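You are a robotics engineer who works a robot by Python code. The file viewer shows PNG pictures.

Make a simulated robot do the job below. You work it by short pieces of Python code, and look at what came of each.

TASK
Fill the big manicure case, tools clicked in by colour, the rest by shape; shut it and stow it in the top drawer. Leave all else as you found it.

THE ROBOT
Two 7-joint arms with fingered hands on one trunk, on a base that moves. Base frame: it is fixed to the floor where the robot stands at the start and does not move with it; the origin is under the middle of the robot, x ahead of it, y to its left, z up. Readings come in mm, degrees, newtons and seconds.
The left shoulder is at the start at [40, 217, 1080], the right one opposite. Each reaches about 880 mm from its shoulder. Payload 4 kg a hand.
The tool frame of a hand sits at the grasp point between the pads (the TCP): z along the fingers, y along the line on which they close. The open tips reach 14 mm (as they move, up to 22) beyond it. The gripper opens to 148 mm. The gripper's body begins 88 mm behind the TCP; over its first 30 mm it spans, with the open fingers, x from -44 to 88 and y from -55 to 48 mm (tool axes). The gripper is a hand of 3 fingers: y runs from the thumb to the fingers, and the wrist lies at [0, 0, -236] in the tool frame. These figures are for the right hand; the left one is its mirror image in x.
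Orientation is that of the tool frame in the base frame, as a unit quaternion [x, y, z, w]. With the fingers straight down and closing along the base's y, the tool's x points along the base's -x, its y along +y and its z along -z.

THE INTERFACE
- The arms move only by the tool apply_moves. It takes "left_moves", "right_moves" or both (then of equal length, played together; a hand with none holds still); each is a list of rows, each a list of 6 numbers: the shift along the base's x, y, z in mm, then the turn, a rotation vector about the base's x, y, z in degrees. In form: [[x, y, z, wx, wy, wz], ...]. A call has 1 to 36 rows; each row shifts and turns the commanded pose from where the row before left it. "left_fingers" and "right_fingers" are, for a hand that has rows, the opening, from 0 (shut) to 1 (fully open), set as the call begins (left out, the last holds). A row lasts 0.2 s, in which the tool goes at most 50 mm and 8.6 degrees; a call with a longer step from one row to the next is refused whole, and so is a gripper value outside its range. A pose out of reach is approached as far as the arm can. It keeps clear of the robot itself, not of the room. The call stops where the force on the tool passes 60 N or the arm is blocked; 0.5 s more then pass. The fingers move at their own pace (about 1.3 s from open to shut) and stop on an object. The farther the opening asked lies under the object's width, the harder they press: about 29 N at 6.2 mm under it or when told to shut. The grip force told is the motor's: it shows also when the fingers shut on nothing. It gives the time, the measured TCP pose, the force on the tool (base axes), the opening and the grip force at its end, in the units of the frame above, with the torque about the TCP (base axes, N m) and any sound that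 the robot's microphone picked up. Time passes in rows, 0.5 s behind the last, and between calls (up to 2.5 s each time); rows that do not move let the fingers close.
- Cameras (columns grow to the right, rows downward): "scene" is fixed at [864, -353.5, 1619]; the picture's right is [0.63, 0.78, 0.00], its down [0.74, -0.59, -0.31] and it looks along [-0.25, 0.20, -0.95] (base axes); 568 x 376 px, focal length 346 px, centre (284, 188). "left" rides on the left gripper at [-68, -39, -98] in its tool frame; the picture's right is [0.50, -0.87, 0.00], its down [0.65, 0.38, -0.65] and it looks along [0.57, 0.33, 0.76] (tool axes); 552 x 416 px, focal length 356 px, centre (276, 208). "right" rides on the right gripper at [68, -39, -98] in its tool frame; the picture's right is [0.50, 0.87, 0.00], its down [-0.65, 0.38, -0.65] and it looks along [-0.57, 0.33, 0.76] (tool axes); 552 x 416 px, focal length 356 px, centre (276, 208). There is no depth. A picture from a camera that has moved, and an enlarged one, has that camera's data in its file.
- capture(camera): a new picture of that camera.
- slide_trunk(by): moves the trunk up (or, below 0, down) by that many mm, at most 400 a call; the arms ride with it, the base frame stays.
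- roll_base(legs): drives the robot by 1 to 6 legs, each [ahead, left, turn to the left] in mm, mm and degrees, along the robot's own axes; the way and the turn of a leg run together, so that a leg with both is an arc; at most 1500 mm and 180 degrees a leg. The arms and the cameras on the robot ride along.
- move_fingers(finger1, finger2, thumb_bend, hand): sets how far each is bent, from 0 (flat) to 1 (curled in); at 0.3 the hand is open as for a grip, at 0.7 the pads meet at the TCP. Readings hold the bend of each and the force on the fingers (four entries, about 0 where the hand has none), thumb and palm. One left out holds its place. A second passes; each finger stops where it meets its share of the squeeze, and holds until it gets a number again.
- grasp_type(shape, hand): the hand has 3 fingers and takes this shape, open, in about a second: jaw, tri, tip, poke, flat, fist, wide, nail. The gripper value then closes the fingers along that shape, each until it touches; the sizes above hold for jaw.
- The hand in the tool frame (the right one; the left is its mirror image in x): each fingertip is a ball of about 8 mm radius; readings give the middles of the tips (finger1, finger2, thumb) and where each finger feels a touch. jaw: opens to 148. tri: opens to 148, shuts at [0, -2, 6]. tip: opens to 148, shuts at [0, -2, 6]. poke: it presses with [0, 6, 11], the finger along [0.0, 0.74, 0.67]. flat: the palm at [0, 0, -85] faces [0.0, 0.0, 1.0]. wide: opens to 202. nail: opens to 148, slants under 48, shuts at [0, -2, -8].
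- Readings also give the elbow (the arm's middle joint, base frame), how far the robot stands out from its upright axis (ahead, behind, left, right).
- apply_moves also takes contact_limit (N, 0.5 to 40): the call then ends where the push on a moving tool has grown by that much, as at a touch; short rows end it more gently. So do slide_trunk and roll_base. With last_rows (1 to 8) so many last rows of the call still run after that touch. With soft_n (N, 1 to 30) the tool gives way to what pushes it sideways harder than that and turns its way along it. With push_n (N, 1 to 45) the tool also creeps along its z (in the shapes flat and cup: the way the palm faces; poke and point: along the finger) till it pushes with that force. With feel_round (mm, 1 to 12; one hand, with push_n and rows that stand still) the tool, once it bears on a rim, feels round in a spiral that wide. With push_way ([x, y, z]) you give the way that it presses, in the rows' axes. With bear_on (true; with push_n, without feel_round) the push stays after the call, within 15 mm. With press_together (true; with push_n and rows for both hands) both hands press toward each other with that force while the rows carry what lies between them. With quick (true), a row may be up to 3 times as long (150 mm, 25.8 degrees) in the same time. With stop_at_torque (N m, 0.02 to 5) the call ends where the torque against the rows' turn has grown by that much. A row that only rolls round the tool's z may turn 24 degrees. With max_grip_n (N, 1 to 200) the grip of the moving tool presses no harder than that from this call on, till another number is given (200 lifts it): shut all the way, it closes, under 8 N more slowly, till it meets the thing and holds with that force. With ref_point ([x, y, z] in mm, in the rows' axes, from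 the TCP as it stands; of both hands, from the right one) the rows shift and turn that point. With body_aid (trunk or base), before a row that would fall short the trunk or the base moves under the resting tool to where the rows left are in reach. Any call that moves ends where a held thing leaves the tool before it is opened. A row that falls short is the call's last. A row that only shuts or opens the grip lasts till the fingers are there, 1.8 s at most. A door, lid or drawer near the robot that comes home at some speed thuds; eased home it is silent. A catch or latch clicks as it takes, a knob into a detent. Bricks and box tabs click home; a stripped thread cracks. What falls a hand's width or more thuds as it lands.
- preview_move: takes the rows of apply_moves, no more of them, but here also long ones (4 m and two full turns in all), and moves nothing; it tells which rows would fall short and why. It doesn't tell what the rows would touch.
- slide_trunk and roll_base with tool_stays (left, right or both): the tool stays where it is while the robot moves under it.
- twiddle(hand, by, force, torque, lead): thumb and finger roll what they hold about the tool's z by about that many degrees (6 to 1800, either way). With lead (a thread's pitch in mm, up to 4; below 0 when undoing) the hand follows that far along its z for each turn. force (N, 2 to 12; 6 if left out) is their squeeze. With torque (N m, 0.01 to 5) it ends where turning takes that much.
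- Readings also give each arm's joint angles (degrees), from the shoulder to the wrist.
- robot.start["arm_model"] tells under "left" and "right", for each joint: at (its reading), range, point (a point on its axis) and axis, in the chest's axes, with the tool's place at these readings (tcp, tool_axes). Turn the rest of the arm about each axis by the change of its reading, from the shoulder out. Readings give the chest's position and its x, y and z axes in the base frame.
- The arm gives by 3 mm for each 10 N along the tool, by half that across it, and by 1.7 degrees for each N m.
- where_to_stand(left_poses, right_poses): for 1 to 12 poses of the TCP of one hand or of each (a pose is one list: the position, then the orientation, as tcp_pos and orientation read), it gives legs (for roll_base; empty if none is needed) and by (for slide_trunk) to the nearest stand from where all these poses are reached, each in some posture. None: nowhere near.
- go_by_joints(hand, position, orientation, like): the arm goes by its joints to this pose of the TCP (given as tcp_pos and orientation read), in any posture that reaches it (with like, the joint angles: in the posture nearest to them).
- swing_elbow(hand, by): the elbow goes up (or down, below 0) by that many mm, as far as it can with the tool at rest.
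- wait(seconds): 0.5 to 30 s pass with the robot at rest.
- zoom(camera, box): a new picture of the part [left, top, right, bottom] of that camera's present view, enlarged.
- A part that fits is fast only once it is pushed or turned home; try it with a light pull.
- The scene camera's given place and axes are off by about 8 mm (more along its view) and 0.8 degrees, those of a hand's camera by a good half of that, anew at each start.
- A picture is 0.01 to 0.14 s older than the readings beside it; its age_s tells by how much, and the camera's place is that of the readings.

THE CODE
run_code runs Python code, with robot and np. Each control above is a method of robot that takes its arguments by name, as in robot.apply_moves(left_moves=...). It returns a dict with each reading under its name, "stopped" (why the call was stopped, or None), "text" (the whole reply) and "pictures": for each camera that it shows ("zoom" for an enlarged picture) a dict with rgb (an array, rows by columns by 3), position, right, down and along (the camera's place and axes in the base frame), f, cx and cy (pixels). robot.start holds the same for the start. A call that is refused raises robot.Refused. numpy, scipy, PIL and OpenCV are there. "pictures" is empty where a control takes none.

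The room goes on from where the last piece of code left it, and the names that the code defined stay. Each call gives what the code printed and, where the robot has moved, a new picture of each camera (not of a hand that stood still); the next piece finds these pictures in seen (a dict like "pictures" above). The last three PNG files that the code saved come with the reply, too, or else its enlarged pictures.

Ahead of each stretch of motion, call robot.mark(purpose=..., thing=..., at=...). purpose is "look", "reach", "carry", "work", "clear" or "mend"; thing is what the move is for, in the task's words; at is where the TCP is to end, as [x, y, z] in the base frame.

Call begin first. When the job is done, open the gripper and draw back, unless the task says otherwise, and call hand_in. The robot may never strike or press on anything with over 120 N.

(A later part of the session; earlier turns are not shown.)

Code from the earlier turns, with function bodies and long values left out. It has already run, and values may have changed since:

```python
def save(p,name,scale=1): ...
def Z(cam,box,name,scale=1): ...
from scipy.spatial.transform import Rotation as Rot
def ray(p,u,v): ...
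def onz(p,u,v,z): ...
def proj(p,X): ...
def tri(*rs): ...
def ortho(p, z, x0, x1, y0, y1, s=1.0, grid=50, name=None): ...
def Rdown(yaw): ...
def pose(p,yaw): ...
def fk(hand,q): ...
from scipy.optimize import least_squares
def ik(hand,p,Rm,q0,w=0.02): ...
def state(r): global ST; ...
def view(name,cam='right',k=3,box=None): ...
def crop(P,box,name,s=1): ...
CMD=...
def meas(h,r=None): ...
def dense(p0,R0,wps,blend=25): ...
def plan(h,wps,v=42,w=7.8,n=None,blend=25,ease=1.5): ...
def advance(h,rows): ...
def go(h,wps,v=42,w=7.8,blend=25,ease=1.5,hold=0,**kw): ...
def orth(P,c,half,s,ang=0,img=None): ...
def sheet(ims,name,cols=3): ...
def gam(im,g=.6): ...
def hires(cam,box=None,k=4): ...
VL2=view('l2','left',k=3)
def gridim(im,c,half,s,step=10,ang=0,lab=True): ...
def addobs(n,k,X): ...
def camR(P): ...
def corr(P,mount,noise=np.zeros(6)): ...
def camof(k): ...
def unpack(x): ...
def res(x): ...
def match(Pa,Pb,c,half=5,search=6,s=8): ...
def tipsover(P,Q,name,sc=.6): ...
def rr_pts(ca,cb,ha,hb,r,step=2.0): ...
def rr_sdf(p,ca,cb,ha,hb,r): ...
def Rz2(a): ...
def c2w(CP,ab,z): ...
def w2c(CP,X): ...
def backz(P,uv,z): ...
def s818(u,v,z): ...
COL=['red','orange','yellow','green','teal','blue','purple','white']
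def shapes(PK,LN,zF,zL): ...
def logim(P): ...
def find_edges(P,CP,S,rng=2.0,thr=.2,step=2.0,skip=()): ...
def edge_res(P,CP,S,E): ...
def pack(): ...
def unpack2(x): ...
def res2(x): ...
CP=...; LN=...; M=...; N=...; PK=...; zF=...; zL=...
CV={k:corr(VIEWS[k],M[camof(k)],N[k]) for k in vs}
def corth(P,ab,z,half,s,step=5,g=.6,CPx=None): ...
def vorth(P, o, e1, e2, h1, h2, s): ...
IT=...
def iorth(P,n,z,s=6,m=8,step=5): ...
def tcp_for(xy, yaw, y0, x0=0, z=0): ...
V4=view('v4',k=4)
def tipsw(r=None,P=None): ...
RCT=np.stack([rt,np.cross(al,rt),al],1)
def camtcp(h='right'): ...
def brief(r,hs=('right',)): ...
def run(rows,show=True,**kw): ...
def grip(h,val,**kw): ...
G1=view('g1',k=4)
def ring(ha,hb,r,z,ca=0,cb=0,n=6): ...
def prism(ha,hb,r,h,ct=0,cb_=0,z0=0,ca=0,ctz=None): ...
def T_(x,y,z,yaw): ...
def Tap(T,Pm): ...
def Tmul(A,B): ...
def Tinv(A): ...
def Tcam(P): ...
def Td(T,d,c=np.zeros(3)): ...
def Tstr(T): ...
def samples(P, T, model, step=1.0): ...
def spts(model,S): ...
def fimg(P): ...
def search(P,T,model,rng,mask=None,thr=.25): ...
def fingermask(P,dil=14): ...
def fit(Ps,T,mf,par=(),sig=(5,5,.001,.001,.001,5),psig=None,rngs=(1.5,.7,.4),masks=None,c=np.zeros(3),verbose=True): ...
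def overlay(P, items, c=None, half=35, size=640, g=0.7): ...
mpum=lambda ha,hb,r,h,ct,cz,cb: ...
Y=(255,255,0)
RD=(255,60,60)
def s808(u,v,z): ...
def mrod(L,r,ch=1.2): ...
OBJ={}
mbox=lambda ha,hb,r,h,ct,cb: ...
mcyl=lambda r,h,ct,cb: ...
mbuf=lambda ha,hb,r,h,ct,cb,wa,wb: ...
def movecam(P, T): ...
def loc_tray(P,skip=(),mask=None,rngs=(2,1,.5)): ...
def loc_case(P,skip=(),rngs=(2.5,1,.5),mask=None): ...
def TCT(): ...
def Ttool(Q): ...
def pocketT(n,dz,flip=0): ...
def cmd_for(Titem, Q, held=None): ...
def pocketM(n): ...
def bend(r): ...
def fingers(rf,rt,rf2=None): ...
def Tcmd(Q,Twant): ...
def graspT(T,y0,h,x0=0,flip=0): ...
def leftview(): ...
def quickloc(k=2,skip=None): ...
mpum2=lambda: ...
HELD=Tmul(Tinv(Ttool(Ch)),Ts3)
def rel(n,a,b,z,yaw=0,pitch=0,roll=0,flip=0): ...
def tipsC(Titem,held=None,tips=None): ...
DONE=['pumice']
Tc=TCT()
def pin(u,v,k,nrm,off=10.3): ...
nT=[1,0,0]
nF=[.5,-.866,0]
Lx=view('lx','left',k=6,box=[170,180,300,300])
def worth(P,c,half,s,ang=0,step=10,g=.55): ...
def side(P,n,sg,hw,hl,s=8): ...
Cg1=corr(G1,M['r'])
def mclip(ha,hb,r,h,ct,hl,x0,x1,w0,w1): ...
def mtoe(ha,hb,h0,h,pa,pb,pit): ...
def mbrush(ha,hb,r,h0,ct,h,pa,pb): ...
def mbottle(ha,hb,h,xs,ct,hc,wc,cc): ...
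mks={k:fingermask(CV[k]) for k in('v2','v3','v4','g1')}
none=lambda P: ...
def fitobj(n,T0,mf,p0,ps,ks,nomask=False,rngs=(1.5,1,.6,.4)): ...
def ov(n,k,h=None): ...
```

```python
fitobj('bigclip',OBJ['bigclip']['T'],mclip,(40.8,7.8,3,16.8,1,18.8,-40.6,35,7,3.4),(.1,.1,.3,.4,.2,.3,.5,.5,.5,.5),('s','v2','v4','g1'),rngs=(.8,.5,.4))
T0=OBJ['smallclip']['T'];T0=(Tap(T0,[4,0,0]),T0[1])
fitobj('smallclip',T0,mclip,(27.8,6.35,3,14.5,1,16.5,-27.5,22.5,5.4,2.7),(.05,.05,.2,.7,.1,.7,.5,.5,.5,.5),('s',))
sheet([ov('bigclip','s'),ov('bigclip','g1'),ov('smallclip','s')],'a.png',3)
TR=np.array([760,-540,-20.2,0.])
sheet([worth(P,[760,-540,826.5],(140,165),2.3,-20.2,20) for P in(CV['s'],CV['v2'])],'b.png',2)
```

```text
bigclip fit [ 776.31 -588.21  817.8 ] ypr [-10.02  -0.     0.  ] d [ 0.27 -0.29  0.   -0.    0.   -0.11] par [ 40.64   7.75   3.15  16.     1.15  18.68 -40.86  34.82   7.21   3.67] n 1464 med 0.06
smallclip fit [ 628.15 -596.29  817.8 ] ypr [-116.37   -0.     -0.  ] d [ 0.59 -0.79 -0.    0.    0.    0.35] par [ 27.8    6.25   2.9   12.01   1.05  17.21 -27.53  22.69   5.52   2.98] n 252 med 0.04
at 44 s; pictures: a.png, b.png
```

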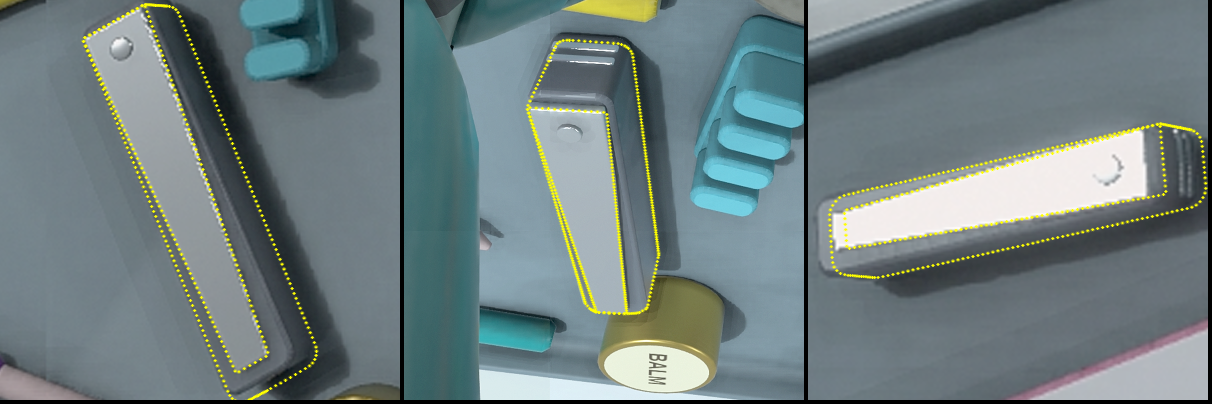

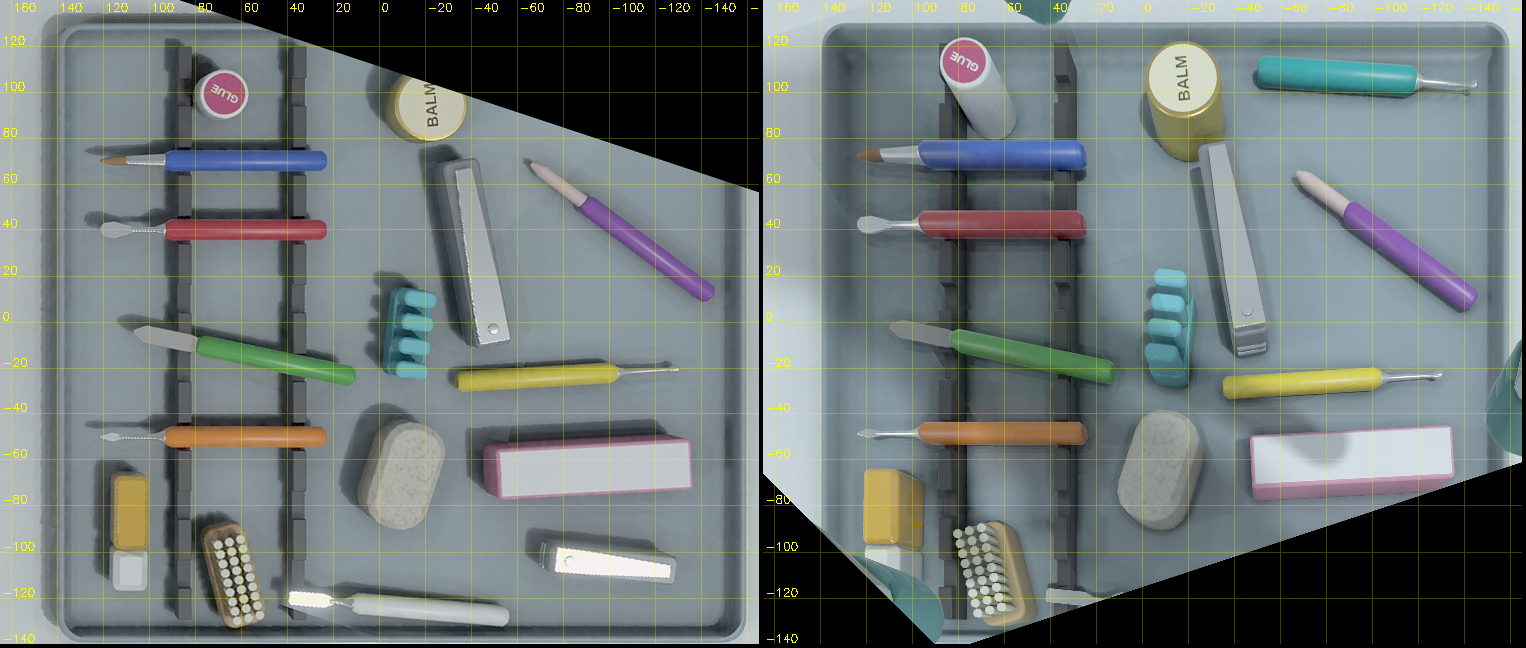

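```python
DIM={'pumice':(23.15,13.39,11.7,20.5),'buffer':(41.8,10.83,1.9,20.2),'bigclip':(40.8,7.8,3,17.5),'smallclip':(27.8,6.35,3,15.5),'toe':(19.25,7.85,4,20.5),'brush':(21.85,9.4,5,20.6),'bottle':(25.1,7.4,3,15.8),'balm':(15.7,15.7,15.7,18.7),'glue':(10.3,10.3,10.3,20.6)}
def spheres(rf,rt,rf2=None):
    out=[]
    for k,(ang,r_) in enumerate(((30,rf),(150,rf if rf2 is None else rf2),(-90,rt))):
        e=np.array([np.cos(np.radians(ang)),np.sin(np.radians(ang)),0]);t=np.array([-e[1],e[0],0]);zt=np.array([0,0,1.])
        ch=[(r_+1,6.2),(r_+(11.5 if k==2 else 17),-16 if k==2 else -13),(r_+31,-43)];P=[]
        for (a,b),(c,d) in zip(ch,ch[1:]):
            for s in np.linspace(0,1,9):
                for w in(-2.5,2.5): P.append(e*(a+(c-a)*s)+zt*(b+(d-b)*s)+t*w+(np.array([0,1.,0]) if k<2 else 0))
        out.append(np.array(P))
    return out
def sd_prism(Pw,T,d,z0=0):
    L=Tap(Tinv(T),Pw);s=rr_sdf(L[:,:2],0,0,*d[:3]);h=L[:,2]-d[3]
    return np.hypot(np.maximum(s,0),np.maximum(h,0))+np.minimum(np.maximum(s,h),0)
def sd_rod(Pw,T):
    L=Tap(Tinv(T),Pw);a=np.hypot(np.hypot(L[:,1],L[:,2]),np.maximum(np.abs(L[:,0])-30,0))-4.5
    b=np.hypot(np.hypot(L[:,1],L[:,2]),np.maximum(np.abs(L[:,0]-48)-14,0))-2
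    return np.minimum(a,b)
def sd_wall(ab,z,ca,cb,ha,hb,th,top,r=4):
    s=np.abs(rr_sdf(ab,ca,cb,ha+th/2,hb+th/2,r+th/2))-th/2;h=z-top
    return np.hypot(np.maximum(s,0),np.maximum(h,0))+np.minimum(np.maximum(s,h),0)
def laneT(c,a=47,dz=0,flip=0):
    i=COL.index(c);return T_(*c2w(CP,[a,LN[0]-i*LN[1]],zL+6.6+dz)[0],CP[2]+flip)
RODP={}
def obst_case(Pw,done):
    ab=w2c(CP,Pw);z=Pw[:,2];o={}
    o['wall']=np.minimum(sd_wall(ab,z,-58.4,0,54.7,97,3.8,834.3),sd_wall(ab,z,60,0,54.7,97,3.8,834.3))
    o['floor']=z-np.where(ab[:,0]<0,zF,zL)
    cl=[]
    for i in range(8):
        for a in(45,75):
            for sg in(1,-1):
                q=np.abs(np.c_[ab[:,0]-a,ab[:,1]-(LN[0]-i*LN[1]+sg*6)])-[2.5,1];cl.append(np.linalg.norm(np.maximum(np.c_[q,z-827],0),axis=1))
    o['clip']=np.min(cl,0)
    for n in done: o[n]=sd_prism(Pw,pocketT(n,-7.5),DIM[n]) if n in DIM else sd_rod(Pw,RODP.get(n) or laneT(n))
    return o
def obst_tray(Pw,skip):
    ab=w2c(TR,Pw);z=Pw[:,2];o={'floor':z-817.9,'rim':sd_wall(ab,z,-4.5,-10.2,132,146.8,3,826,8)}
    for b in(35,85):
        q=np.abs(ab-[-4.5,b])-[124.5,3];o['rail%d'%b]=np.linalg.norm(np.maximum(np.c_[q,z-827.5],0),axis=1)
    for n,ob in OBJ.items():
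        if ob.get('on',1) and n not in skip: o[n]=sd_prism(Pw,ob['T'],DIM[n]) if n in DIM else sd_rod(Pw,ob['T'])
    return o
def clear(Tt,rf,rt,f,arg,rf2=None):
    out=[]
    for P in spheres(rf,rt,rf2):
        o=f(Tap(Tt,P),arg);n=min(o,key=lambda k:o[k].min());out.append((round(float(o[n].min()-7.5),1),n))
    return out
def gspec(n,rf,hg,x0=0,flip=0,roll=0,pitch=0):
    # tool pose in the thing's frame; x0: place of the grip along the thing's x
    hb=DIM[n][1] if n in DIM else 4.5
    if n in('balm','glue'): y0=0;rf=rt=hb+5.7
    else: y0=.5*rf-5.2-hb;rt=-y0+hb+5.5
    R=Rot.from_euler('ZYX',[flip,0,0],degrees=True)*Rot.from_euler('XY',[roll,pitch],degrees=True)*Rot.from_quat([0,1,0,0])
    return (np.array([x0,0,hg])-R.apply([0,y0,6.2]),R),rf,rt
def placeT(n,e,roll=0,pitch=0,flip=0,yaw=0):
    # tilted so that the low bottom edge is e deep; the footprint in the mouth is centred
    ha,hb,r_,h=DIM[n];R=Rot.from_euler('ZYX',[yaw,0,0],degrees=True)*Rot.from_euler('YX',[pitch,roll],degrees=True)
    B=R.apply(ring(ha,hb,r_,0));up=R.apply([0,0,1]);z=-e-B[:,2].min();B=B+[0,0,z]
    Mo=B-up*(np.minimum(B[:,2],0)/up[2])[:,None];A=np.vstack([B,Mo]);c=(A.max(0)+A.min(0))/2
    return Tmul(pocketT(n,0,flip),(np.array([-c[0],-c[1],z]),R))
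def best_e(n,G,done,roll=0,pitch=0,flip=0,op=3,yaw=0,m=0.3):
    Tg,rf,rt=G
    for e in np.arange(7,-8,-.5):
        Tt=Tmul(placeT(n,e,roll,pitch,flip,yaw),Tg);c=clear(Tt,rf+op,rt+op,obst_case,done);c2=clear(Tt,rf,rt,obst_case,done)
        if min(c+c2)[0]>=m: return float(e),min(c+c2)[1]
    return -9,''
def table(n,done,hg,rfs,xs,rolls,pitches=(0,),flip=0):
    print('==',n,done)
    for rf in rfs:
        for x0 in xs:
            G=gspec(n,rf,hg,x0);print('rf',rf,'x0',x0,[(ro,pi,best_e(n,G,done,ro,pi,flip)) for ro in rolls for pi in pitches])
table('bigclip',['pumice'],12.5,[17],[0],[0,10,15,20,25])
table('smallclip',['pumice','bigclip'],10.5,[15],[0],[0,10,15,20])
table('buffer',['pumice','bigclip','smallclip','glue'],15.5,[17],[0,8,15],[0,10],[0])
table('buffer',['pumice'],15.5,[17],[0,8,15],[0,-10])
table('bottle',['pumice'],11.5,[14],[0,4,8],[0])
table('toe',['pumice','bottle'],16,[14],[0,3],[0,-10,-15,-20])
table('brush',['pumice','bottle'],16,[14],[0,3],[0,10,15,20])
```

```text
== bigclip ['pumice']
rf 17 x0 0 [(0, 0, (-6.5, 'wall')), (10, 0, (-2.5, 'wall')), (15, 0, (-0.5, 'wall')), (20, 0, (0.5, 'floor')), (25, 0, (-0.5, 'floor'))]
== smallclip ['pumice', 'bigclip']
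rf 15 x0 0 [(0, 0, (-6.0, 'bigclip')), (10, 0, (0.0, 'bigclip')), (15, 0, (-0.5, 'floor')), (20, 0, (-1.5, 'floor'))]
== buffer ['pumice', 'bigclip', 'smallclip', 'glue']
rf 17 x0 0 [(0, 0, (2.5, 'pumice')), (10, 0, (-4.0, 'pumice'))]
rf 17 x0 8 [(0, 0, (3.0, 'smallclip')), (10, 0, (5.5, 'floor'))]
rf 17 x0 15 [(0, 0, (3.0, 'smallclip')), (10, 0, (5.5, 'floor'))]
== buffer ['pumice']
rf 17 x0 0 [(0, 0, (2.5, 'pumice')), (-10, 0, (5.5, 'floor'))]
rf 17 x0 8 [(0, 0, (7.0, 'floor')), (-10, 0, (5.5, 'floor'))]
rf 17 x0 15 [(0, 0, (7.0, 'floor')), (-10, 0, (5.5, 'floor'))]
== bottle ['pumice']
rf 14 x0 0 [(0, 0, (2.5, 'wall'))]
rf 14 x0 4 [(0, 0, (3.5, 'floor'))]
rf 14 x0 8 [(0, 0, (0.5, 'pumice'))]
== toe ['pumice', 'bottle']
rf 14 x0 0 [(0, 0, (-3.0, 'wall')), (-10, 0, (-5.0, 'wall')), (-15, 0, (-6.0, 'wall')), (-20, 0, (-7.5, 'wall'))]
rf 14 x0 3 [(0, 0, (-3.0, 'wall')), (-10, 0, (-5.0, 'wall')), (-15, 0, (-6.0, 'wall')), (-20, 0, (-7.5, 'wall'))]
== brush ['pumice', 'bottle']
rf 14 x0 0 [(0, 0, (-3.0, 'wall')), (10, 0, (-5.0, 'wall')), (15, 0, (-6.0, 'wall')), (20, 0, (-7.0, 'wall'))]
rf 14 x0 3 [(0, 0, (-3.0, 'wall')), (10, 0, (-5.0, 'wall')), (15, 0, (-6.0, 'wall')), (20, 0, (-7.0, 'wall'))]
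at 44 s; pictures: none, as the robot has not moved
```

```python
def table(n,done,hg,rf,xs,rps,gflip=0,op=3):
    print('==',n,done,'gflip',gflip)
    for x0 in xs:
        G=gspec(n,rf,hg,x0,gflip);print('  x0',x0,[(ro,pi,*best_e(n,G,done,ro,pi,0,op)) for ro,pi in rps])
for gf in(0,180):
    table('bigclip',['pumice'],12.5,15,[10,20],[(0,-10),(0,-14),(10,-6),(10,-10),(15,-5)],gf)
    table('smallclip',['pumice','bigclip'],10.5,14,[0,8],[(0,-14),(10,-6),(10,-10),(12,-12)],gf)
    table('smallclip',['pumice'],10.5,14,[0],[(0,0)],gf)
    table('bigclip',['pumice','smallclip'],12.5,15,[10,20],[(0,-10),(0,-14),(0,-18),(6,-10),(6,-14)],gf)
    table('toe',['pumice','bottle'],16,14,[0,3],[(10,0),(15,0),(20,0),(10,-10)],gf)
    table('brush',['pumice','bottle'],16,14,[0,3],[(-10,0),(-15,0),(-20,0),(-10,-10)],gf)
for n,hg,dn in(('glue',16,['pumice','bigclip','smallclip']),('glue',16,['pumice']),('glue',16,['pumice','bigclip']),('balm',14.5,['pumice','bottle','brush']),('balm',14.5,['pumice','bottle']),('balm',14.5,['pumice','bottle','brush','buffer'])):
    print(n,dn,[(y,*best_e(n,gspec(n,0,hg,0,y),dn)) for y in range(-60,61,15)])
```

```text
== bigclip ['pumice'] gflip 0
  x0 10 [(0, -10, -1.0, 'wall'), (0, -14, 1.5, 'wall'), (10, -6, 1.0, 'wall'), (10, -10, 3.0, 'wall'), (15, -5, 2.5, 'wall')]
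  x0 20 [(0, -10, 1.0, 'wall'), (0, -14, 3.5, 'wall'), (10, -6, 2.0, 'wall'), (10, -10, 4.5, 'wall'), (15, -5, 3.0, 'wall')]
== smallclip ['pumice', 'bigclip'] gflip 0
  x0 0 [(0, -14, -3.0, 'bigclip'), (10, -6, 1.0, 'bigclip'), (10, -10, 1.5, 'bigclip'), (12, -12, 3.0, 'bigclip')]
  x0 8 [(0, -14, -1.0, 'bigclip'), (10, -6, 1.5, 'bigclip'), (10, -10, 3.0, 'bigclip'), (12, -12, 4.5, 'bigclip')]
== smallclip ['pumice'] gflip 0
  x0 0 [(0, 0, 2.5, 'floor')]
== bigclip ['pumice', 'smallclip'] gflip 0
  x0 10 [(0, -10, -1.0, 'wall'), (0, -14, 1.5, 'wall'), (0, -18, 3.0, 'wall'), (6, -10, 1.5, 'wall'), (6, -14, 3.5, 'wall')]
  x0 20 [(0, -10, 1.0, 'wall'), (0, -14, 3.5, 'wall'), (0, -18, 6.5, 'wall'), (6, -10, 3.0, 'wall'), (6, -14, 5.5, 'wall')]
== toe ['pumice', 'bottle'] gflip 0
  x0 0 [(10, 0, 2.0, 'wall'), (15, 0, 2.0, 'bottle'), (20, 0, -1.0, 'bottle'), (10, -10, 2.5, 'wall')]
  x0 3 [(10, 0, 2.0, 'wall'), (15, 0, 2.0, 'bottle'), (20, 0, -1.0, 'bottle'), (10, -10, 3.0, 'wall')]
== brush ['pumice', 'bottle'] gflip 0
  x0 0 [(-10, 0, 1.0, 'bottle'), (-15, 0, -1.5, 'bottle'), (-20, 0, -3.5, 'bottle'), (-10, -10, 1.5, 'bottle')]
  x0 3 [(-10, 0, 1.0, 'bottle'), (-15, 0, -1.5, 'bottle'), (-20, 0, -3.5, 'bottle'), (-10, -10, 2.5, 'bottle')]
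== bigclip ['pumice'] gflip 180
  x0 10 [(0, -10, 2.0, 'wall'), (0, -14, 5.0, 'wall'), (10, -6, 2.0, 'wall'), (10, -10, 5.5, 'wall'), (15, -5, 3.5, 'wall')]
  x0 20 [(0, -10, 3.5, 'wall'), (0, -14, 7.0, 'wall'), (10, -6, 3.5, 'wall'), (10, -10, 7.0, 'wall'), (15, -5, 4.5, 'wall')]
== smallclip ['pumice', 'bigclip'] gflip 180
  x0 0 [(0, -14, 0.5, 'bigclip'), (10, -6, 1.5, 'floor'), (10, -10, 2.5, 'floor'), (12, -12, 2.5, 'floor')]
  x0 8 [(0, -14, 2.5, 'bigclip'), (10, -6, 2.5, 'floor'), (10, -10, 4.0, 'floor'), (12, -12, 4.0, 'floor')]
== smallclip ['pumice'] gflip 180
  x0 0 [(0, 0, 2.5, 'floor')]
== bigclip ['pumice', 'smallclip'] gflip 180
  x0 10 [(0, -10, 2.0, 'wall'), (0, -14, 5.0, 'wall'), (0, -18, 7.0, 'wall'), (6, -10, 2.0, 'smallclip'), (6, -14, 4.5, 'smallclip')]
  x0 20 [(0, -10, 3.5, 'wall'), (0, -14, 7.0, 'wall'), (0, -18, 7.0, 'smallclip'), (6, -10, 3.5, 'smallclip'), (6, -14, 6.5, 'smallclip')]
== toe ['pumice', 'bottle'] gflip 180
  x0 0 [(10, 0, 2.5, 'wall'), (15, 0, 0.5, 'bottle'), (20, 0, -2.0, 'bottle'), (10, -10, 1.5, 'wall')]
  x0 3 [(10, 0, 2.5, 'wall'), (15, 0, 0.5, 'bottle'), (20, 0, -2.0, 'bottle'), (10, -10, 4.5, 'bottle')]
== brush ['pumice', 'bottle'] gflip 180
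  x0 0 [(-10, 0, 2.0, 'wall'), (-15, 0, -0.5, 'bottle'), (-20, 0, -2.5, 'bottle'), (-10, -10, 2.5, 'wall')]
  x0 3 [(-10, 0, 2.0, 'wall'), (-15, 0, -0.5, 'bottle'), (-20, 0, -2.5, 'bottle'), (-10, -10, 3.0, 'wall')]
glue ['pumice', 'bigclip', 'smallclip'] [(-60, -3.0, 'wall'), (-45, -2.0, 'bigclip'), (-30, -1.0, 'bigclip'), (-15, -1.5, 'wall'), (0, -3.0, 'wall'), (15, -3.0, 'wall'), (30, -3.0, 'wall'), (45, -3.0, 'wall'), (60, -3.0, 'wall')]
glue ['pumice'] [(-60, -3.0, 'wall'), (-45, -2.0, 'wall'), (-30, 3.5, 'wall'), (-15, -1.5, 'wall'), (0, -3.0, 'wall'), (15, -3.0, 'wall'), (30, -3.0, 'wall'), (45, -3.0, 'wall'), (60, -3.0, 'wall')]
glue ['pumice', 'bigclip'] [(-60, -3.0, 'wall'), (-45, -2.0, 'bigclip'), (-30, -1.0, 'bigclip'), (-15, -1.5, 'wall'), (0, -3.0, 'wall'), (15, -3.0, 'wall'), (30, -3.0, 'wall'), (45, -3.0, 'wall'), (60, -3.0, 'wall')]
balm ['pumice', 'bottle', 'brush'] [(-60, -4.5, 'wall'), (-45, -4.5, 'wall'), (-30, -4.5, 'wall'), (-15, -5.5, 'brush'), (0, -6.5, 'brush'), (15, -6.5, 'brush'), (30, -5.5, 'brush'), (45, -4.5, 'pumice'), (60, -4.0, 'wall')]
balm ['pumice', 'bottle'] [(-60, -4.5, 'wall'), (-45, -4.5, 'wall'), (-30, -4.5, 'wall'), (-15, -4.5, 'wall'), (0, -4.0, 'wall'), (15, -4.0, 'pumice'), (30, -5.0, 'pumice'), (45, -4.5, 'pumice'), (60, -4.0, 'wall')]
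balm ['pumice', 'bottle', 'brush', 'buffer'] [(-60, -5.5, 'buffer'), (-45, -5.5, 'buffer'), (-30, -4.5, 'buffer'), (-15, -5.5, 'brush'), (0, -6.5, 'brush'), (15, -6.5, 'brush'), (30, -5.5, 'brush'), (45, -5.5, 'buffer'), (60, -5.5, 'buffer')]
at 44 s; pictures: none, as the robot has not moved
```

```python
import itertools
res_=[]
for y,ro,pi in itertools.product(range(-60,60,15),(-15,-8,0,8,15),(-20,-14,-8,0,8)):
    if np.hypot(ro,pi)>21: continue
    G=gspec('balm',0,14.3,0,y)
    def ok(e):
        Tt=Tmul(placeT('balm',e,ro,pi),G[0]);return min(clear(Tt,G[1]+3,G[2]+3,obst_case,['pumice','glue','smallclip']))[0]>=.3
    if ok(0): res_.append((best_e('balm',G,['pumice','glue','smallclip'],ro,pi),y,ro,pi))
print(sorted(res_,reverse=True)[:10])
al=['pumice','glue','smallclip','bigclip','balm']
table('buffer',al,15.5,15,[0,5,8,12],[(0,0),(0,-5),(0,-8),(-8,0),(-6,-5)])
table('smallclip',['pumice','glue'],10.5,14,[0],[(0,0)])
table('bigclip',['pumice','glue','smallclip'],12.5,14,[12,18],[(0,-12),(0,-14),(6,-10),(8,-10),(8,-8)])
table('brush',['pumice','bottle','balm'],16,14,[-3,0,3],[(-10,0),(-8,8),(-8,-8),(-10,12),(-10,-12)])
table('toe',['pumice','bottle'],16,14,[0],[(10,0),(12,0),(13,0)])
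# picks on the tray
def pick_check(n,G,op=4,skip=()):
    Tt=Tmul(OBJ[n]['T'],G[0]);print(n,'hand yaw %.0f'%((Tt[1]*Rdown(0).inv()).as_euler('ZYX',degrees=True)[0]),'open',clear(Tt,G[1]+op,G[2]+op,obst_tray,[n,*skip]),'shut',clear(Tt,G[1],G[2],obst_tray,[n,*skip]))
for y in(-60,-50,-40,-30,-20,-10,0,10): pick_check('glue',gspec('glue',0,16,0,y),3)
pick_check('smallclip',gspec('smallclip',14,10.5,0,180));pick_check('bigclip',gspec('bigclip',14,12.5,15))
for y in(-60,-40,-20,0,20,40): pick_check('balm',gspec('balm',0,14.3,0,y),4,['bigclip'])
for f in(0,180):
    pick_check('brush',gspec('brush',14,16,0,f),3);pick_check('bottle',gspec('bottle',14,12,0,f),3);pick_check('toe',gspec('toe',14,16,0,f),4,['bigclip'])
```

```text
[((5.5, 'wall'), -30, 0, -14), ((5.5, 'floor'), -30, 0, -20), ((5.0, 'floor'), -15, 0, -14), ((5.0, 'floor'), -45, 0, -14), ((5.0, 'floor'), -45, -8, -14), ((4.5, 'floor'), -15, 8, -14), ((4.0, 'floor'), -15, 0, -20), ((4.0, 'floor'), -45, 0, -20), ((3.5, 'floor'), -30, 8, -14), ((3.5, 'floor'), -30, -8, -14)]
== buffer ['pumice', 'glue', 'smallclip', 'bigclip', 'balm'] gflip 0
  x0 0 [(0, 0, 2.5, 'pumice'), (0, -5, 4.5, 'pumice'), (0, -8, 6.0, 'pumice'), (-8, 0, -0.5, 'smallclip'), (-6, -5, 3.5, 'glue')]
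  x0 5 [(0, 0, 3.0, 'smallclip'), (0, -5, 7.0, 'smallclip'), (0, -8, 7.0, 'smallclip'), (-8, 0, -0.5, 'smallclip'), (-6, -5, 5.0, 'smallclip')]
  x0 8 [(0, 0, 3.0, 'smallclip'), (0, -5, 6.5, 'smallclip'), (0, -8, 7.0, 'smallclip'), (-8, 0, -0.5, 'smallclip'), (-6, -5, 3.5, 'smallclip')]
  x0 12 [(0, 0, 3.0, 'smallclip'), (0, -5, 6.0, 'smallclip'), (0, -8, 7.0, 'smallclip'), (-8, 0, -0.5, 'smallclip'), (-6, -5, 3.5, 'smallclip')]
== smallclip ['pumice', 'glue'] gflip 0
  x0 0 [(0, 0, 2.5, 'floor')]
== bigclip ['pumice', 'glue', 'smallclip'] gflip 0
  x0 12 [(0, -12, 1.0, 'wall'), (0, -14, 2.0, 'wall'), (6, -10, 2.0, 'wall'), (8, -10, 2.5, 'wall'), (8, -8, 1.5, 'wall')]
  x0 18 [(0, -12, 2.0, 'wall'), (0, -14, 3.5, 'wall'), (6, -10, 3.0, 'wall'), (8, -10, 3.5, 'wall'), (8, -8, 2.0, 'wall')]
== brush ['pumice', 'bottle', 'balm'] gflip 0
  x0 -3 [(-10, 0, 1.0, 'bottle'), (-8, 8, 3.5, 'bottle'), (-8, -8, -0.5, 'wall'), (-10, 12, 2.5, 'bottle'), (-10, -12, -1.5, 'wall')]
  x0 0 [(-10, 0, 1.0, 'bottle'), (-8, 8, 3.0, 'bottle'), (-8, -8, 3.0, 'bottle'), (-10, 12, 2.0, 'bottle'), (-10, -12, 1.5, 'wall')]
  x0 3 [(-10, 0, 1.0, 'bottle'), (-8, 8, 2.5, 'bottle'), (-8, -8, 3.5, 'bottle'), (-10, 12, 1.0, 'bottle'), (-10, -12, 2.5, 'bottle')]
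== toe ['pumice', 'bottle'] gflip 0
  x0 0 [(10, 0, 2.0, 'wall'), (12, 0, 3.0, 'wall'), (13, 0, 3.0, 'bottle')]
glue hand yaw -60 open [(-1.0, 'rail85'), (4.0, 'rim'), (2.5, 'blue')] shut [(-1.0, 'rail85'), (6.2, 'rail85'), (4.3, 'blue')]
glue hand yaw -50 open [(-1.0, 'rail85'), (3.6, 'rail85'), (5.0, 'blue')] shut [(-1.0, 'rail85'), (3.6, 'rail85'), (6.4, 'blue')]
glue hand yaw -40 open [(-1.0, 'rail85'), (1.0, 'rail85'), (6.1, 'rail35')] shut [(-1.0, 'rail85'), (1.3, 'rail85'), (8.6, 'floor')]
glue hand yaw -30 open [(-1.0, 'rail85'), (-0.7, 'rail85'), (5.7, 'rail35')] shut [(-1.0, 'rail85'), (-0.3, 'rail85'), (8.3, 'rail35')]
glue hand yaw -20 open [(-1.0, 'rail85'), (-1.0, 'rail85'), (5.8, 'rail35')] shut [(-1.0, 'rail85'), (-1.0, 'rail85'), (8.4, 'rail35')]
glue hand yaw -10 open [(-2.1, 'blue'), (-1.0, 'rail85'), (5.7, 'rail35')] shut [(-0.2, 'rail85'), (-1.0, 'rail85'), (8.3, 'rail35')]
glue hand yaw 0 open [(-2.6, 'blue'), (-1.0, 'rail85'), (6.1, 'rail35')] shut [(-0.4, 'blue'), (-1.0, 'rail85'), (8.6, 'floor')]
glue hand yaw 10 open [(-2.6, 'blue'), (-1.0, 'rail85'), (7.1, 'rail35')] shut [(-0.4, 'blue'), (-1.0, 'rail85'), (8.6, 'floor')]
smallclip hand yaw 64 open [(2.9, 'floor'), (2.9, 'floor'), (1.1, 'buffer')] shut [(2.9, 'floor'), (2.9, 'floor'), (2.9, 'floor')]
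bigclip hand yaw -10 open [(-1.3, 'toe'), (3.8, 'balm'), (4.9, 'floor')] shut [(1.7, 'toe'), (4.9, 'floor'), (4.9, 'floor')]
balm hand yaw -60 open [(6.5, 'floor'), (1.4, 'rim'), (6.5, 'floor')] shut [(6.5, 'floor'), (4.5, 'rim'), (6.5, 'floor')]
balm hand yaw -40 open [(6.5, 'floor'), (1.6, 'rim'), (6.5, 'floor')] shut [(6.5, 'floor'), (4.7, 'rim'), (6.5, 'floor')]
balm hand yaw -20 open [(6.5, 'floor'), (3.8, 'rim'), (6.5, 'floor')] shut [(6.5, 'floor'), (6.5, 'floor'), (6.5, 'floor')]
balm hand yaw -0 open [(6.5, 'floor'), (6.5, 'floor'), (3.8, 'teal')] shut [(6.5, 'floor'), (6.5, 'floor'), (6.5, 'floor')]
balm hand yaw 20 open [(6.5, 'floor'), (6.5, 'floor'), (4.2, 'teal')] shut [(6.5, 'floor'), (6.5, 'floor'), (6.5, 'floor')]
balm hand yaw 40 open [(6.5, 'floor'), (6.5, 'floor'), (3.8, 'rim')] shut [(6.5, 'floor'), (6.5, 'floor'), (6.5, 'floor')]
brush hand yaw -6 open [(-0.4, 'rail85'), (-1.1, 'rail85'), (1.5, 'rail35')] shut [(-0.0, 'rail85'), (-1.1, 'rail85'), (3.8, 'rail35')]
bottle hand yaw -21 open [(3.0, 'rim'), (3.4, 'rim'), (-2.9, 'rail85')] shut [(4.5, 'rim'), (4.5, 'floor'), (-0.2, 'rail85')]
toe hand yaw -27 open [(-1.0, 'green'), (8.4, 'floor'), (8.4, 'floor')] shut [(1.9, 'green'), (8.4, 'floor'), (8.4, 'floor')]
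brush hand yaw 174 open [(4.1, 'rail35'), (-0.6, 'rail35'), (-1.1, 'rail85')] shut [(4.8, 'rail35'), (0.4, 'rail35'), (-0.6, 'rail85')]
bottle hand yaw 159 open [(-3.8, 'rail85'), (-3.4, 'rail85'), (4.0, 'rim')] shut [(-2.5, 'rail85'), (-2.2, 'rail85'), (4.5, 'floor')]
toe hand yaw 153 open [(8.4, 'floor'), (3.9, 'yellow'), (8.4, 'floor')] shut [(8.4, 'floor'), (6.2, 'yellow'), (8.4, 'floor')]
at 44 s; pictures: none, as the robot has not moved
```

```python
def rodplace(c,dz,roll=0,pitch=0,flip=0,a=47):
    # a: place of the handle's middle when the tip points away from the hinge
    T=laneT(c,a if flip==0 else 120-a,dz,flip);return (T[0],Rot.from_rotvec(np.radians(roll)*np.r_[Rz2(CP[2])[:,0],0])*Rot.from_rotvec(np.radians(pitch)*np.r_[Rz2(CP[2])[:,1],0])*T[1])
def best_z(c,G,done,roll=0,pitch=0,flip=0,op=3):
    for dz in np.arange(0,22,.5):
        Tt=Tmul(rodplace(c,dz,roll,pitch,flip),G[0]);cc=clear(Tt,G[1]+op,G[2]+op,obst_case,done)+clear(Tt,G[1],G[2],obst_case,done)
        if min(cc)[0]>=.2: return float(dz),min(cc)[1]
print('seat = 0, mouth about +7')
for x0 in(0,6,13):
    G=gspec('rod',13,3.5,x0);print('x0',x0,'yellow',best_z('yellow',G,[]),best_z('yellow',G,['orange','green']),'red',[(ro,best_z('red',G,[],ro)) for ro in(0,15,25,35)])
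    print('   white',[(ro,best_z('white',G,[],ro)) for ro in(0,-15,-25,-35)])
    G=gspec('rod',13,3.5,x0,180);print('   flipped: red',[(ro,best_z('red',G,[],ro)) for ro in(15,25,35)],'white',[(ro,best_z('white',G,[],ro)) for ro in(-15,-25,-35)])
for n in('yellow','purple','teal','orange','green','red','blue'):
    for f in(0,180):
        for x0 in((5,) if n in('yellow','purple','teal') else (0,)): pick_check(n,gspec('rod',13,3.6 if n in('yellow','purple','teal') else 2.5,x0,f),4)
```

```text
seat = 0, mouth about +7
x0 0 yellow (9.0, 'clip') (9.0, 'clip') red [(0, (16.5, 'wall')), (15, (12.5, 'clip')), (25, (15.0, 'clip')), (35, (17.0, 'clip'))]
   white [(0, (16.5, 'wall')), (-15, (12.5, 'wall')), (-25, (10.5, 'clip')), (-35, (12.0, 'clip'))]
   flipped: red [(15, (12.5, 'wall')), (25, (10.5, 'clip')), (35, (12.0, 'clip'))] white [(-15, (12.5, 'clip')), (-25, (15.0, 'clip')), (-35, (17.0, 'clip'))]
x0 6 yellow (8.5, 'clip') (8.5, 'clip') red [(0, (16.5, 'wall')), (15, (12.5, 'wall')), (25, (14.5, 'clip')), (35, (16.5, 'clip'))]
   white [(0, (16.5, 'wall')), (-15, (12.5, 'wall')), (-25, (15.0, 'clip')), (-35, (17.5, 'clip'))]
   flipped: red [(15, (12.5, 'wall')), (25, (15.0, 'clip')), (35, (17.5, 'clip'))] white [(-15, (12.5, 'wall')), (-25, (14.5, 'clip')), (-35, (16.5, 'clip'))]
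x0 13 yellow (9.0, 'clip') (9.0, 'clip') red [(0, (16.5, 'wall')), (15, (12.5, 'wall')), (25, (10.0, 'wall')), (35, (7.0, 'wall'))]
   white [(0, (16.5, 'wall')), (-15, (13.0, 'clip')), (-25, (15.5, 'clip')), (-35, (18.0, 'clip'))]
   flipped: red [(15, (13.0, 'clip')), (25, (15.5, 'clip')), (35, (18.0, 'clip'))] white [(-15, (12.5, 'wall')), (-25, (10.0, 'wall')), (-35, (7.0, 'wall'))]
yellow hand yaw -107 open [(-7.4, 'bigclip'), (0.4, 'floor'), (-0.3, 'buffer')] shut [(-4.9, 'bigclip'), (0.4, 'floor'), (0.5, 'floor')]
yellow hand yaw 73 open [(0.2, 'buffer'), (-0.2, 'buffer'), (0.4, 'floor')] shut [(0.5, 'floor'), (0.5, 'floor'), (0.4, 'floor')]
purple hand yaw 33 open [(0.5, 'floor'), (0.3, 'floor'), (-0.1, 'floor')] shut [(0.4, 'floor'), (0.3, 'floor'), (-0.0, 'floor')]
purple hand yaw -147 open [(-0.2, 'floor'), (0.0, 'floor'), (0.5, 'floor')] shut [(-0.1, 'floor'), (0.0, 'floor'), (0.4, 'floor')]
teal hand yaw -114 open [(-6.2, 'rim'), (-4.6, 'rim'), (1.1, 'floor')] shut [(-4.1, 'rim'), (-2.8, 'rim'), (1.1, 'floor')]
teal hand yaw 66 open [(1.1, 'floor'), (1.1, 'floor'), (-5.2, 'rim')] shut [(1.1, 'floor'), (1.1, 'floor'), (-1.6, 'rim')]
orange hand yaw 70 open [(-1.9, 'rail35'), (0.1, 'rail85'), (5.9, 'floor')] shut [(0.8, 'rail35'), (2.9, 'rail85'), (6.0, 'floor')]
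orange hand yaw -110 open [(0.0, 'rail85'), (-2.1, 'rail35'), (6.2, 'floor')] shut [(2.8, 'rail85'), (0.8, 'rail35'), (6.1, 'floor')]
green hand yaw 58 open [(-3.3, 'rail35'), (6.4, 'floor'), (-3.2, 'rail35')] shut [(-3.4, 'rail35'), (6.3, 'floor'), (-2.7, 'rail35')]
green hand yaw -122 open [(5.8, 'floor'), (-2.5, 'rail35'), (1.9, 'rail35')] shut [(5.9, 'floor'), (-3.8, 'rail35'), (1.1, 'rail35')]
red hand yaw 70 open [(-1.8, 'rail35'), (0.1, 'rail85'), (2.3, 'blue')] shut [(1.0, 'rail35'), (2.9, 'rail85'), (5.6, 'floor')]
red hand yaw -110 open [(-0.2, 'rail85'), (-2.2, 'rail35'), (6.3, 'floor')] shut [(2.6, 'rail85'), (0.7, 'rail35'), (6.2, 'floor')]
blue hand yaw 70 open [(-2.1, 'rail35'), (-0.1, 'rail85'), (-5.1, 'glue')] shut [(0.8, 'rail35'), (2.7, 'rail85'), (-2.0, 'glue')]
blue hand yaw -110 open [(-4.9, 'glue'), (-2.1, 'rail35'), (2.6, 'red')] shut [(-4.8, 'glue'), (0.8, 'rail35'), (5.8, 'floor')]
at 44 s; pictures: none, as the robot has not moved
```

```python
M['r'][0]=-3.5
def upd_case():
    global CP
    P=corr(hires('scene',[275,190,425,340],4),M['s'],N['s']);S=shapes(PK,LN,zF,zL);C=CP.copy()
    for rng in(4,2,1,.5):
        E=find_edges(P,C,S,rng,skip=DONE);s0=max(.1,rng/4)
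        def fn(x):
            e=edge_res(P,np.r_[x,0],S,E)/s0;return np.sign(e)*np.sqrt(np.log1p(e*e))
        C=np.r_[least_squares(fn,C[:3]).x,0]
    e=edge_res(P,C,S,E);print('case',C[:3],'moved',(C-CP)[:3],'n',len(e),'med %.2f'%np.median(np.abs(e)))
    if len(e)>250 and np.median(np.abs(e))<.12: CP=C
    return P
OFF=np.array([.5,.3,.8])   # usual tool - command
def hover_pick(n,G,op=3.5,up=22,via=None,name=None,v=42,pre=()):
    Tt=Tmul(OBJ[n]['T'],G[0]);p=Tt[0]-OFF;p0=CMD['right'][0]
    robot.mark(purpose='reach',thing=name or n,at=p.tolist())
    zc=max(880,p[2]+up+12)
    wps=list(pre)+([([p0[0],p0[1],zc],None)] if not pre else [])+(via or [])+[([p[0],p[1],zc],Tt[1]),(p+[0,0,up],Tt[1])]
    r=go('right',wps,v=v,blend=22,ease=2,right_fingers=float(2*((G[1]+G[2])/2+op-8)/148))
    return r
def look_tray(n,show=True,k=4,refit=True,sig=(2,2,.001,.001,.001,2)):
    P=view('t',k=k);Q=loc_tray(corr(P,M['r']));o=OBJ[n];mk=fingermask(Q) if n not in('toe','teal') else None
    print('tool-cmd',Ttool(Q)[0]-CMD['right'][0])
    T,_=fit([Q],o['T'],lambda:o['m'],masks=[mk] if mk is not None else None,sig=sig,rngs=(1.5,.8,.4))
    if show: sheet([overlay(Q,[(T,o['m'],Y)],Tap(T,[0,0,8]),48,560)],'a.png',1)
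    if refit: o['T']=T
    return Q
for n,rd in(('glue',8.75),('balm',14.6)):
    mf=lambda r_,h,ct,cb,rd:mcyl(r_,h,ct,cb)+[('loop',ring(rd,rd,rd,h))]
    print(n,end=' ');T,p=fit([CV[k] for k in(('s','v2') if n=='glue' else('s','v2','v4','g1'))],OBJ[n]['T'],mf,list(OBJ[n]['par'])+[rd],sig=(1,1,.1,.001,.001,.001),psig=(.3,.3,.3,.3,.5),rngs=(.8,.4));OBJ[n].update(T=T,m=mf(*p),par=p)
G=gspec('glue',0,16.6,0,-40)
r=hover_pick('glue',G,name='glue pot')
Q=look_tray('glue');upd_case();
```

```text
glue fit [ 876.35 -508.69  817.95] ypr [ 0. -0. -0.] d [-0.02 -0.02 -0.01  0.   -0.    0.  ] par [10.54 20.61  0.68  0.57  8.83] n 266 med 0.03
balm fit [ 841.37 -590.69  817.66] ypr [-0.  0. -0.] d [ 0.07 -0.04  0.02 -0.    0.   -0.  ] par [15.86 19.02  1.71  0.23 14.12] n 663 med 0.05
right t 47.2 tcp [ 875.45 -509.9   861.63] err [-0.4  -0.91 -0.33] rot [-0.07  0.07  0.04] F [-0.8, -0.1, 0.2] gap 22.5 grip 0.1 stopped None
   tips [[17.2, 10.2, 6.1], [-17.9, 10.4, 6.4], [-0.1, -18.8, 6.2]] ff [0.1, 0.1, 0.1, 0.0, 0.1, 0.0]
loc tray [-0.33 -1.44  0.27] [ 0.15 -0.06  0.08]
tool-cmd [-0.84 -2.72 -0.1 ]
fit [ 876.36 -508.69  817.95] ypr [-0.57 -0.   -0.  ] d [ 0.01  0.   -0.   -0.   -0.   -0.57] par [] n 106 med 0.06
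case [ 869.84 -193.64   -3.99] moved [-1.24  0.84 -0.49] n 1337 med 0.05
at 47 s; pictures: scene, right, a.png
```

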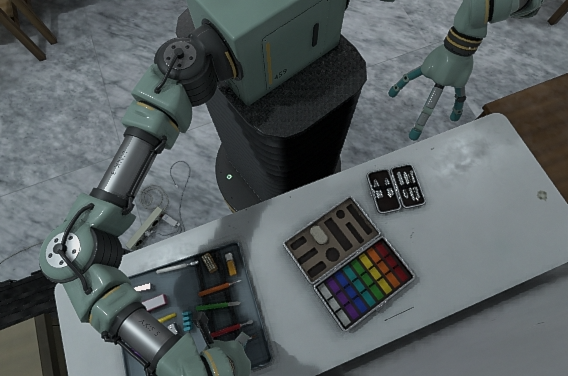

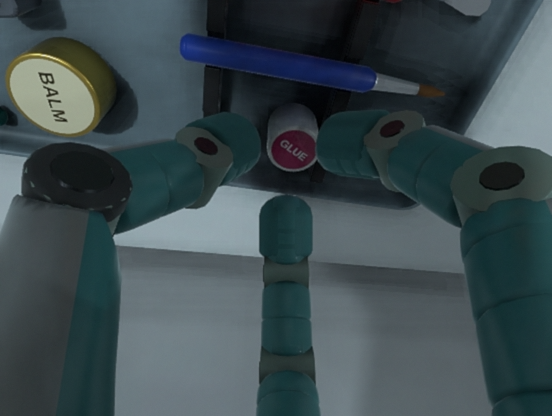

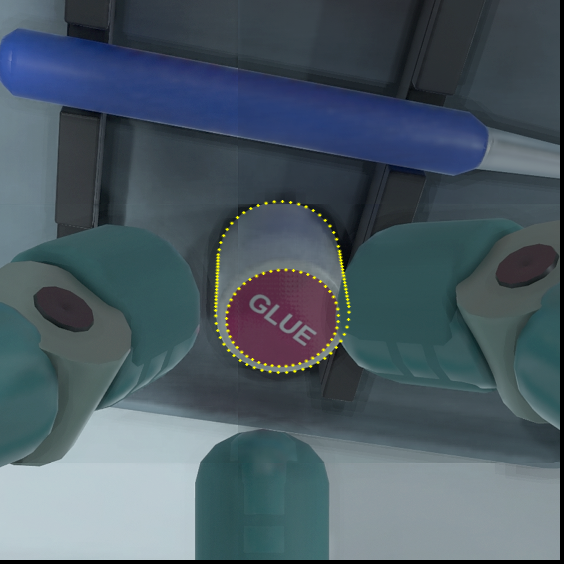

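```python
def descend_pick(n,G,Q,lim=4,dz=0):
    Tt=Tmul(OBJ[n]['T'],G[0]);p,R=Tcmd(Q,Tt);p[2]+=dz;p0=CMD['right'][0]
    rows=plan('right',[([p[0],p[1],p0[2]-5],R),(p,R)],v=5,w=4,blend=2,ease=0)
    return run({'right':rows},contact_limit=lim,max_grip_n=8)
def held_view(n,show=True,sig=(2,2,.4,1.5,1.5,4),rngs=(2.5,1.5,.8,.4)):
    global HELD
    P=view('g',k=4);o=OBJ[n];Q=loc_tray(corr(P,M['r']),skip=[n]);mk=fingermask(Q) if n not in('toe','teal') else None
    T,_=fit([Q],o['T'],lambda:o['m'],masks=[mk] if mk is not None else None,sig=sig,rngs=rngs,c=np.array([0,0,10. if n in DIM else 0]))
    HELD=Tmul(Tinv(Ttool(Q)),T);print('in tool',Tstr(HELD),'tips in thing',Tap(Tinv(HELD),np.array(ST['right_fingertips'])).round(1).tolist())
    if show: sheet([overlay(Q,[(T,o['m'],Y)],Tap(T,[0,0,8]),48,560)],'a.png',1)
    return Q
r=descend_pick('glue',G,Q)
r=fingers(G[1]-4,G[2]-4)
Q=held_view('glue',sig=(2,2,.4,1.5,1.5,.001))
```

```text
right t 48.8 tcp [ 877.5  -506.81  841.88] err [ 0.3  -0.84  1.02] rot [-0.09  0.27  0.08] F [0.1, 0.1, 0.6] gap 22.5 grip 0.0 stopped None
   tips [[17.2, 10.2, 6.1], [-17.9, 10.4, 6.4], [-0.1, -18.8, 6.2]] ff [0.0, 0.0, 0.0, 0.1, 0.0, 0.0]
right t 49.9 tcp [ 878.38 -506.96  843.79] err [ 1.18 -0.99  2.93] rot [-0.29  0.22  0.07] F [0.0, -0.05, 1.13] gap 12.1 grip 4.9 stopped None
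   tips [[14.4, 9.5, 7.8], [-15.5, 9.9, 7.5], [-0.2, -13.1, 6.8]] ff [3.2, 2.3, 0.0, 0.0, 4.6, 0.0]
  >> right_touch: [[8.8, 7.3, 8.1], [-10.3, 7.1, 8.4], [-0.1, -8.4, 7.8]]
loc tray [-1.09 -1.63 -0.07] [ 0.08 -0.05  0.1 ]
fit [ 876.4  -506.73  818.25] ypr [-0.57 -0.06 -0.66] d [ 0.03  2.07  0.3  -0.66 -0.05  0.  ] par [] n 53 med 0.04
in tool [ 1.96  1.18 25.41] ypr [140.01   0.2  179.48] tips in thing [[-4.1, 14.2, 17.8], [19.0, -4.7, 17.8], [-7.5, -12.5, 18.5]]
at 50 s; pictures: scene, right, a.png
```

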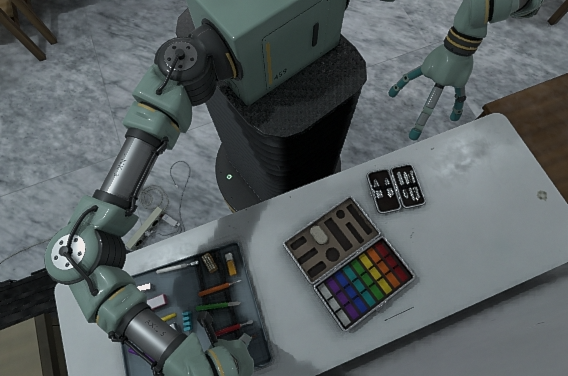

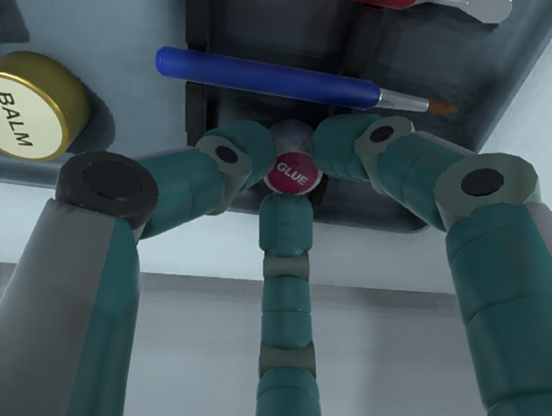

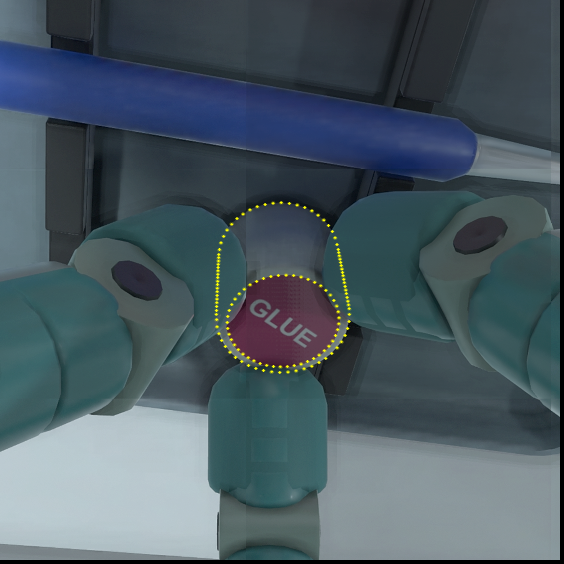

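```python
dW=np.array([2.9,.9,0]);dT=np.array([-2.6,1.6,0])
def regauge(dW,dT):
    global CP,TR,HELD,zF,zL
    for o in OBJ.values(): o['T']=(o['T'][0]+dW,o['T'][1])
    CP[:2]+=dW[:2];TR[:2]+=dW[:2];N['s'][:3]+=dW;LOFF[:3]+=dW
    for k in CV: CV[k]=dict(CV[k]);CV[k]['position']=CV[k]['position']+dW
    M['r'][:3]+=RCT.T@dT;HELD=(HELD[0]+dT,HELD[1])
LOFF=np.array([.87,-2.1,-.45,0,-.07,-.05]);regauge(dW,dT);Q['position']=Q['position']+dW;print(M['r'],'tool-cmd',Ttool(Q)[0]-CMD['right'][0])
def leftview():
    L=view('lx','left',k=5,box=[160,150,390,262]);return loc_case(corr(L,M['l'],LOFF*[1,1,1,0,0,0]),mask=fingermask(L,4),skip=DONE,rngs=(3,1.5,.7))
def carry(n,Tt,Q,name=None,v=36,zc=None,off=None):
    want=Tmul(Tt,Tinv(HELD));now=Ttool(Q);p0,R0_=CMD['right'];p=want[0]-(OFF if off is None else off);R=(want[1]*now[1].inv())*R0_
    robot.mark(purpose='carry',thing=name or n,at=p.tolist());zc=zc or max(p0[2]+42,p[2]+32)
    return go('right',[([p0[0],p0[1],zc],None),([p[0],p[1],zc],R),(p,R)],v=v,blend=20,ease=2.5,hold=1)
def look_case(n,show=True,sig=(1,1,.4,1,1,1),left=True,half=36,update=True,rngs=(1.2,.8,.4),tgt=None):
    global HELD
    P=view('h',k=4);Q=loc_case(corr(P,M['r']),skip=DONE+[n],rngs=(3,1.5,.8,.5));o=OBJ[n];print('tool-cmd',Ttool(Q)[0]-CMD['right'][0])
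    T0=Tmul(Ttool(Q),HELD);Ps=[Q];ms=[fingermask(Q) if n not in('toe','teal') else none(Q)]
    if left: L=leftview();Ps.append(L);ms.append(fingermask(L,5) if n not in('toe','teal') else none(L))
    T,_=fit(Ps,T0,lambda:o['m'],masks=ms,sig=sig,rngs=rngs,c=np.array([0,0,10. if n in DIM else 0]))
    ref=pocketT(n,0) if n in DIM else laneT(n)
    print('carried',Tstr(Tmul(Tinv(ref),T0)),'\nseen   ',Tstr(Tmul(Tinv(ref),T)))
    if update: HELD=Tmul(Tinv(Ttool(Q)),T)
    if show:
        it=[(T,o['m'],Y)]+([(ref,pocketM(n),RD)] if n in DIM else [])
        sheet([overlay(P_,it,Tap(T,[0,0,8 if n in DIM else 0]),half,560) for P_ in Ps],'a.png',2)
    return Q,T
OBJ['glue']['on']=0
hy=(Ttool(Q)[1]*Rdown(0).inv()).as_euler('ZYX',degrees=True)[0];iy=Tmul(Ttool(Q),HELD)[1].as_euler('ZYX',degrees=True)[0]
GY=iy-hy-30;print(hy,iy,GY)
r=carry('glue',placeT('glue',-3,yaw=GY),Q,'glue pot',off=Ttool(Q)[0]*0+[1,0,1])
Q,T=look_case('glue',sig=(1,1,.4,1,1,.001))
```

```text
[-3.41  5.02  6.27 -0.14 -0.16  0.  ] tool-cmd [-0.13 -1.5   2.82]
-40.56345487310392 -0.571197681089452 9.99225719201447
right t 51.1 tcp [ 876.99 -502.37  864.42] err [0. 0. 0.] rot [0. 0. 0.] F [0.0, -0.7, -0.3] gap 8.3 grip 0.0 stopped stopped in row 4 (right hand): the held thing left the tool; the commanded pose is now the measured one
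   tips [[11.1, 6.6, 5.7], [-11.0, 7.1, 6.0], [-0.6, -13.6, 5.0]] ff [0.0, 0.0, 0.0, 0.0, 0.1, 0.0]
  >> stopped in row 4 (right hand): the held thing left the tool; the commanded pose is now the measured one
Traceback (most recent call last):
  File "code55", line 18, in look_case
    P=view('h',k=4);Q=loc_case(corr(P,M['r']),skip=DONE+[n],rngs=(3,1.5,.8,.5));o=OBJ[n];print('tool-cmd',Ttool(Q)[0]-CMD['right'][0])
                      ~~~~~~~~^^^^^^^^^^^^^^^^^^^^^^^^^^^^^^^^^^^^^^^^^^^^^^^^^
  File "code27", line 17, in loc_case
    x=least_squares(fn,x,max_nfev=30).x
      ~~~~~~~~~~~~~^^^^^^^^^^^^^^^^^^
  File "code27", line 16, in fn
    e=edge_res(Q(x),CP,S,E)/s0;return np.r_[np.sign(e)*np.sqrt(np.log1p(e*e))*.6,x/[1.5,1.5,1.5,.2,.2,.2]]
      ~~~~~~~~^^^^^^^^^^^^^
  File "code20", line 56, in edge_res
    return np.concatenate([rr_sdf(w2c(CP,backz(P,uv,S[n][1]+CP[3])),*S[n][0]) for n,uv in E.items()])
           ~~~~~~~~~~~~~~^^^^^^^^^^^^^^^^^^^^^^^^^^^^^^^^^^^^^^^^^^^^^^^^^^^^^^^^^^^^^^^^^^^^^^^^^^^^
ValueError: need at least one array to concatenate
at 51 s; pictures: scene, right, 599_zoom.png, 600_zoom.png, 601_zoom.png
```

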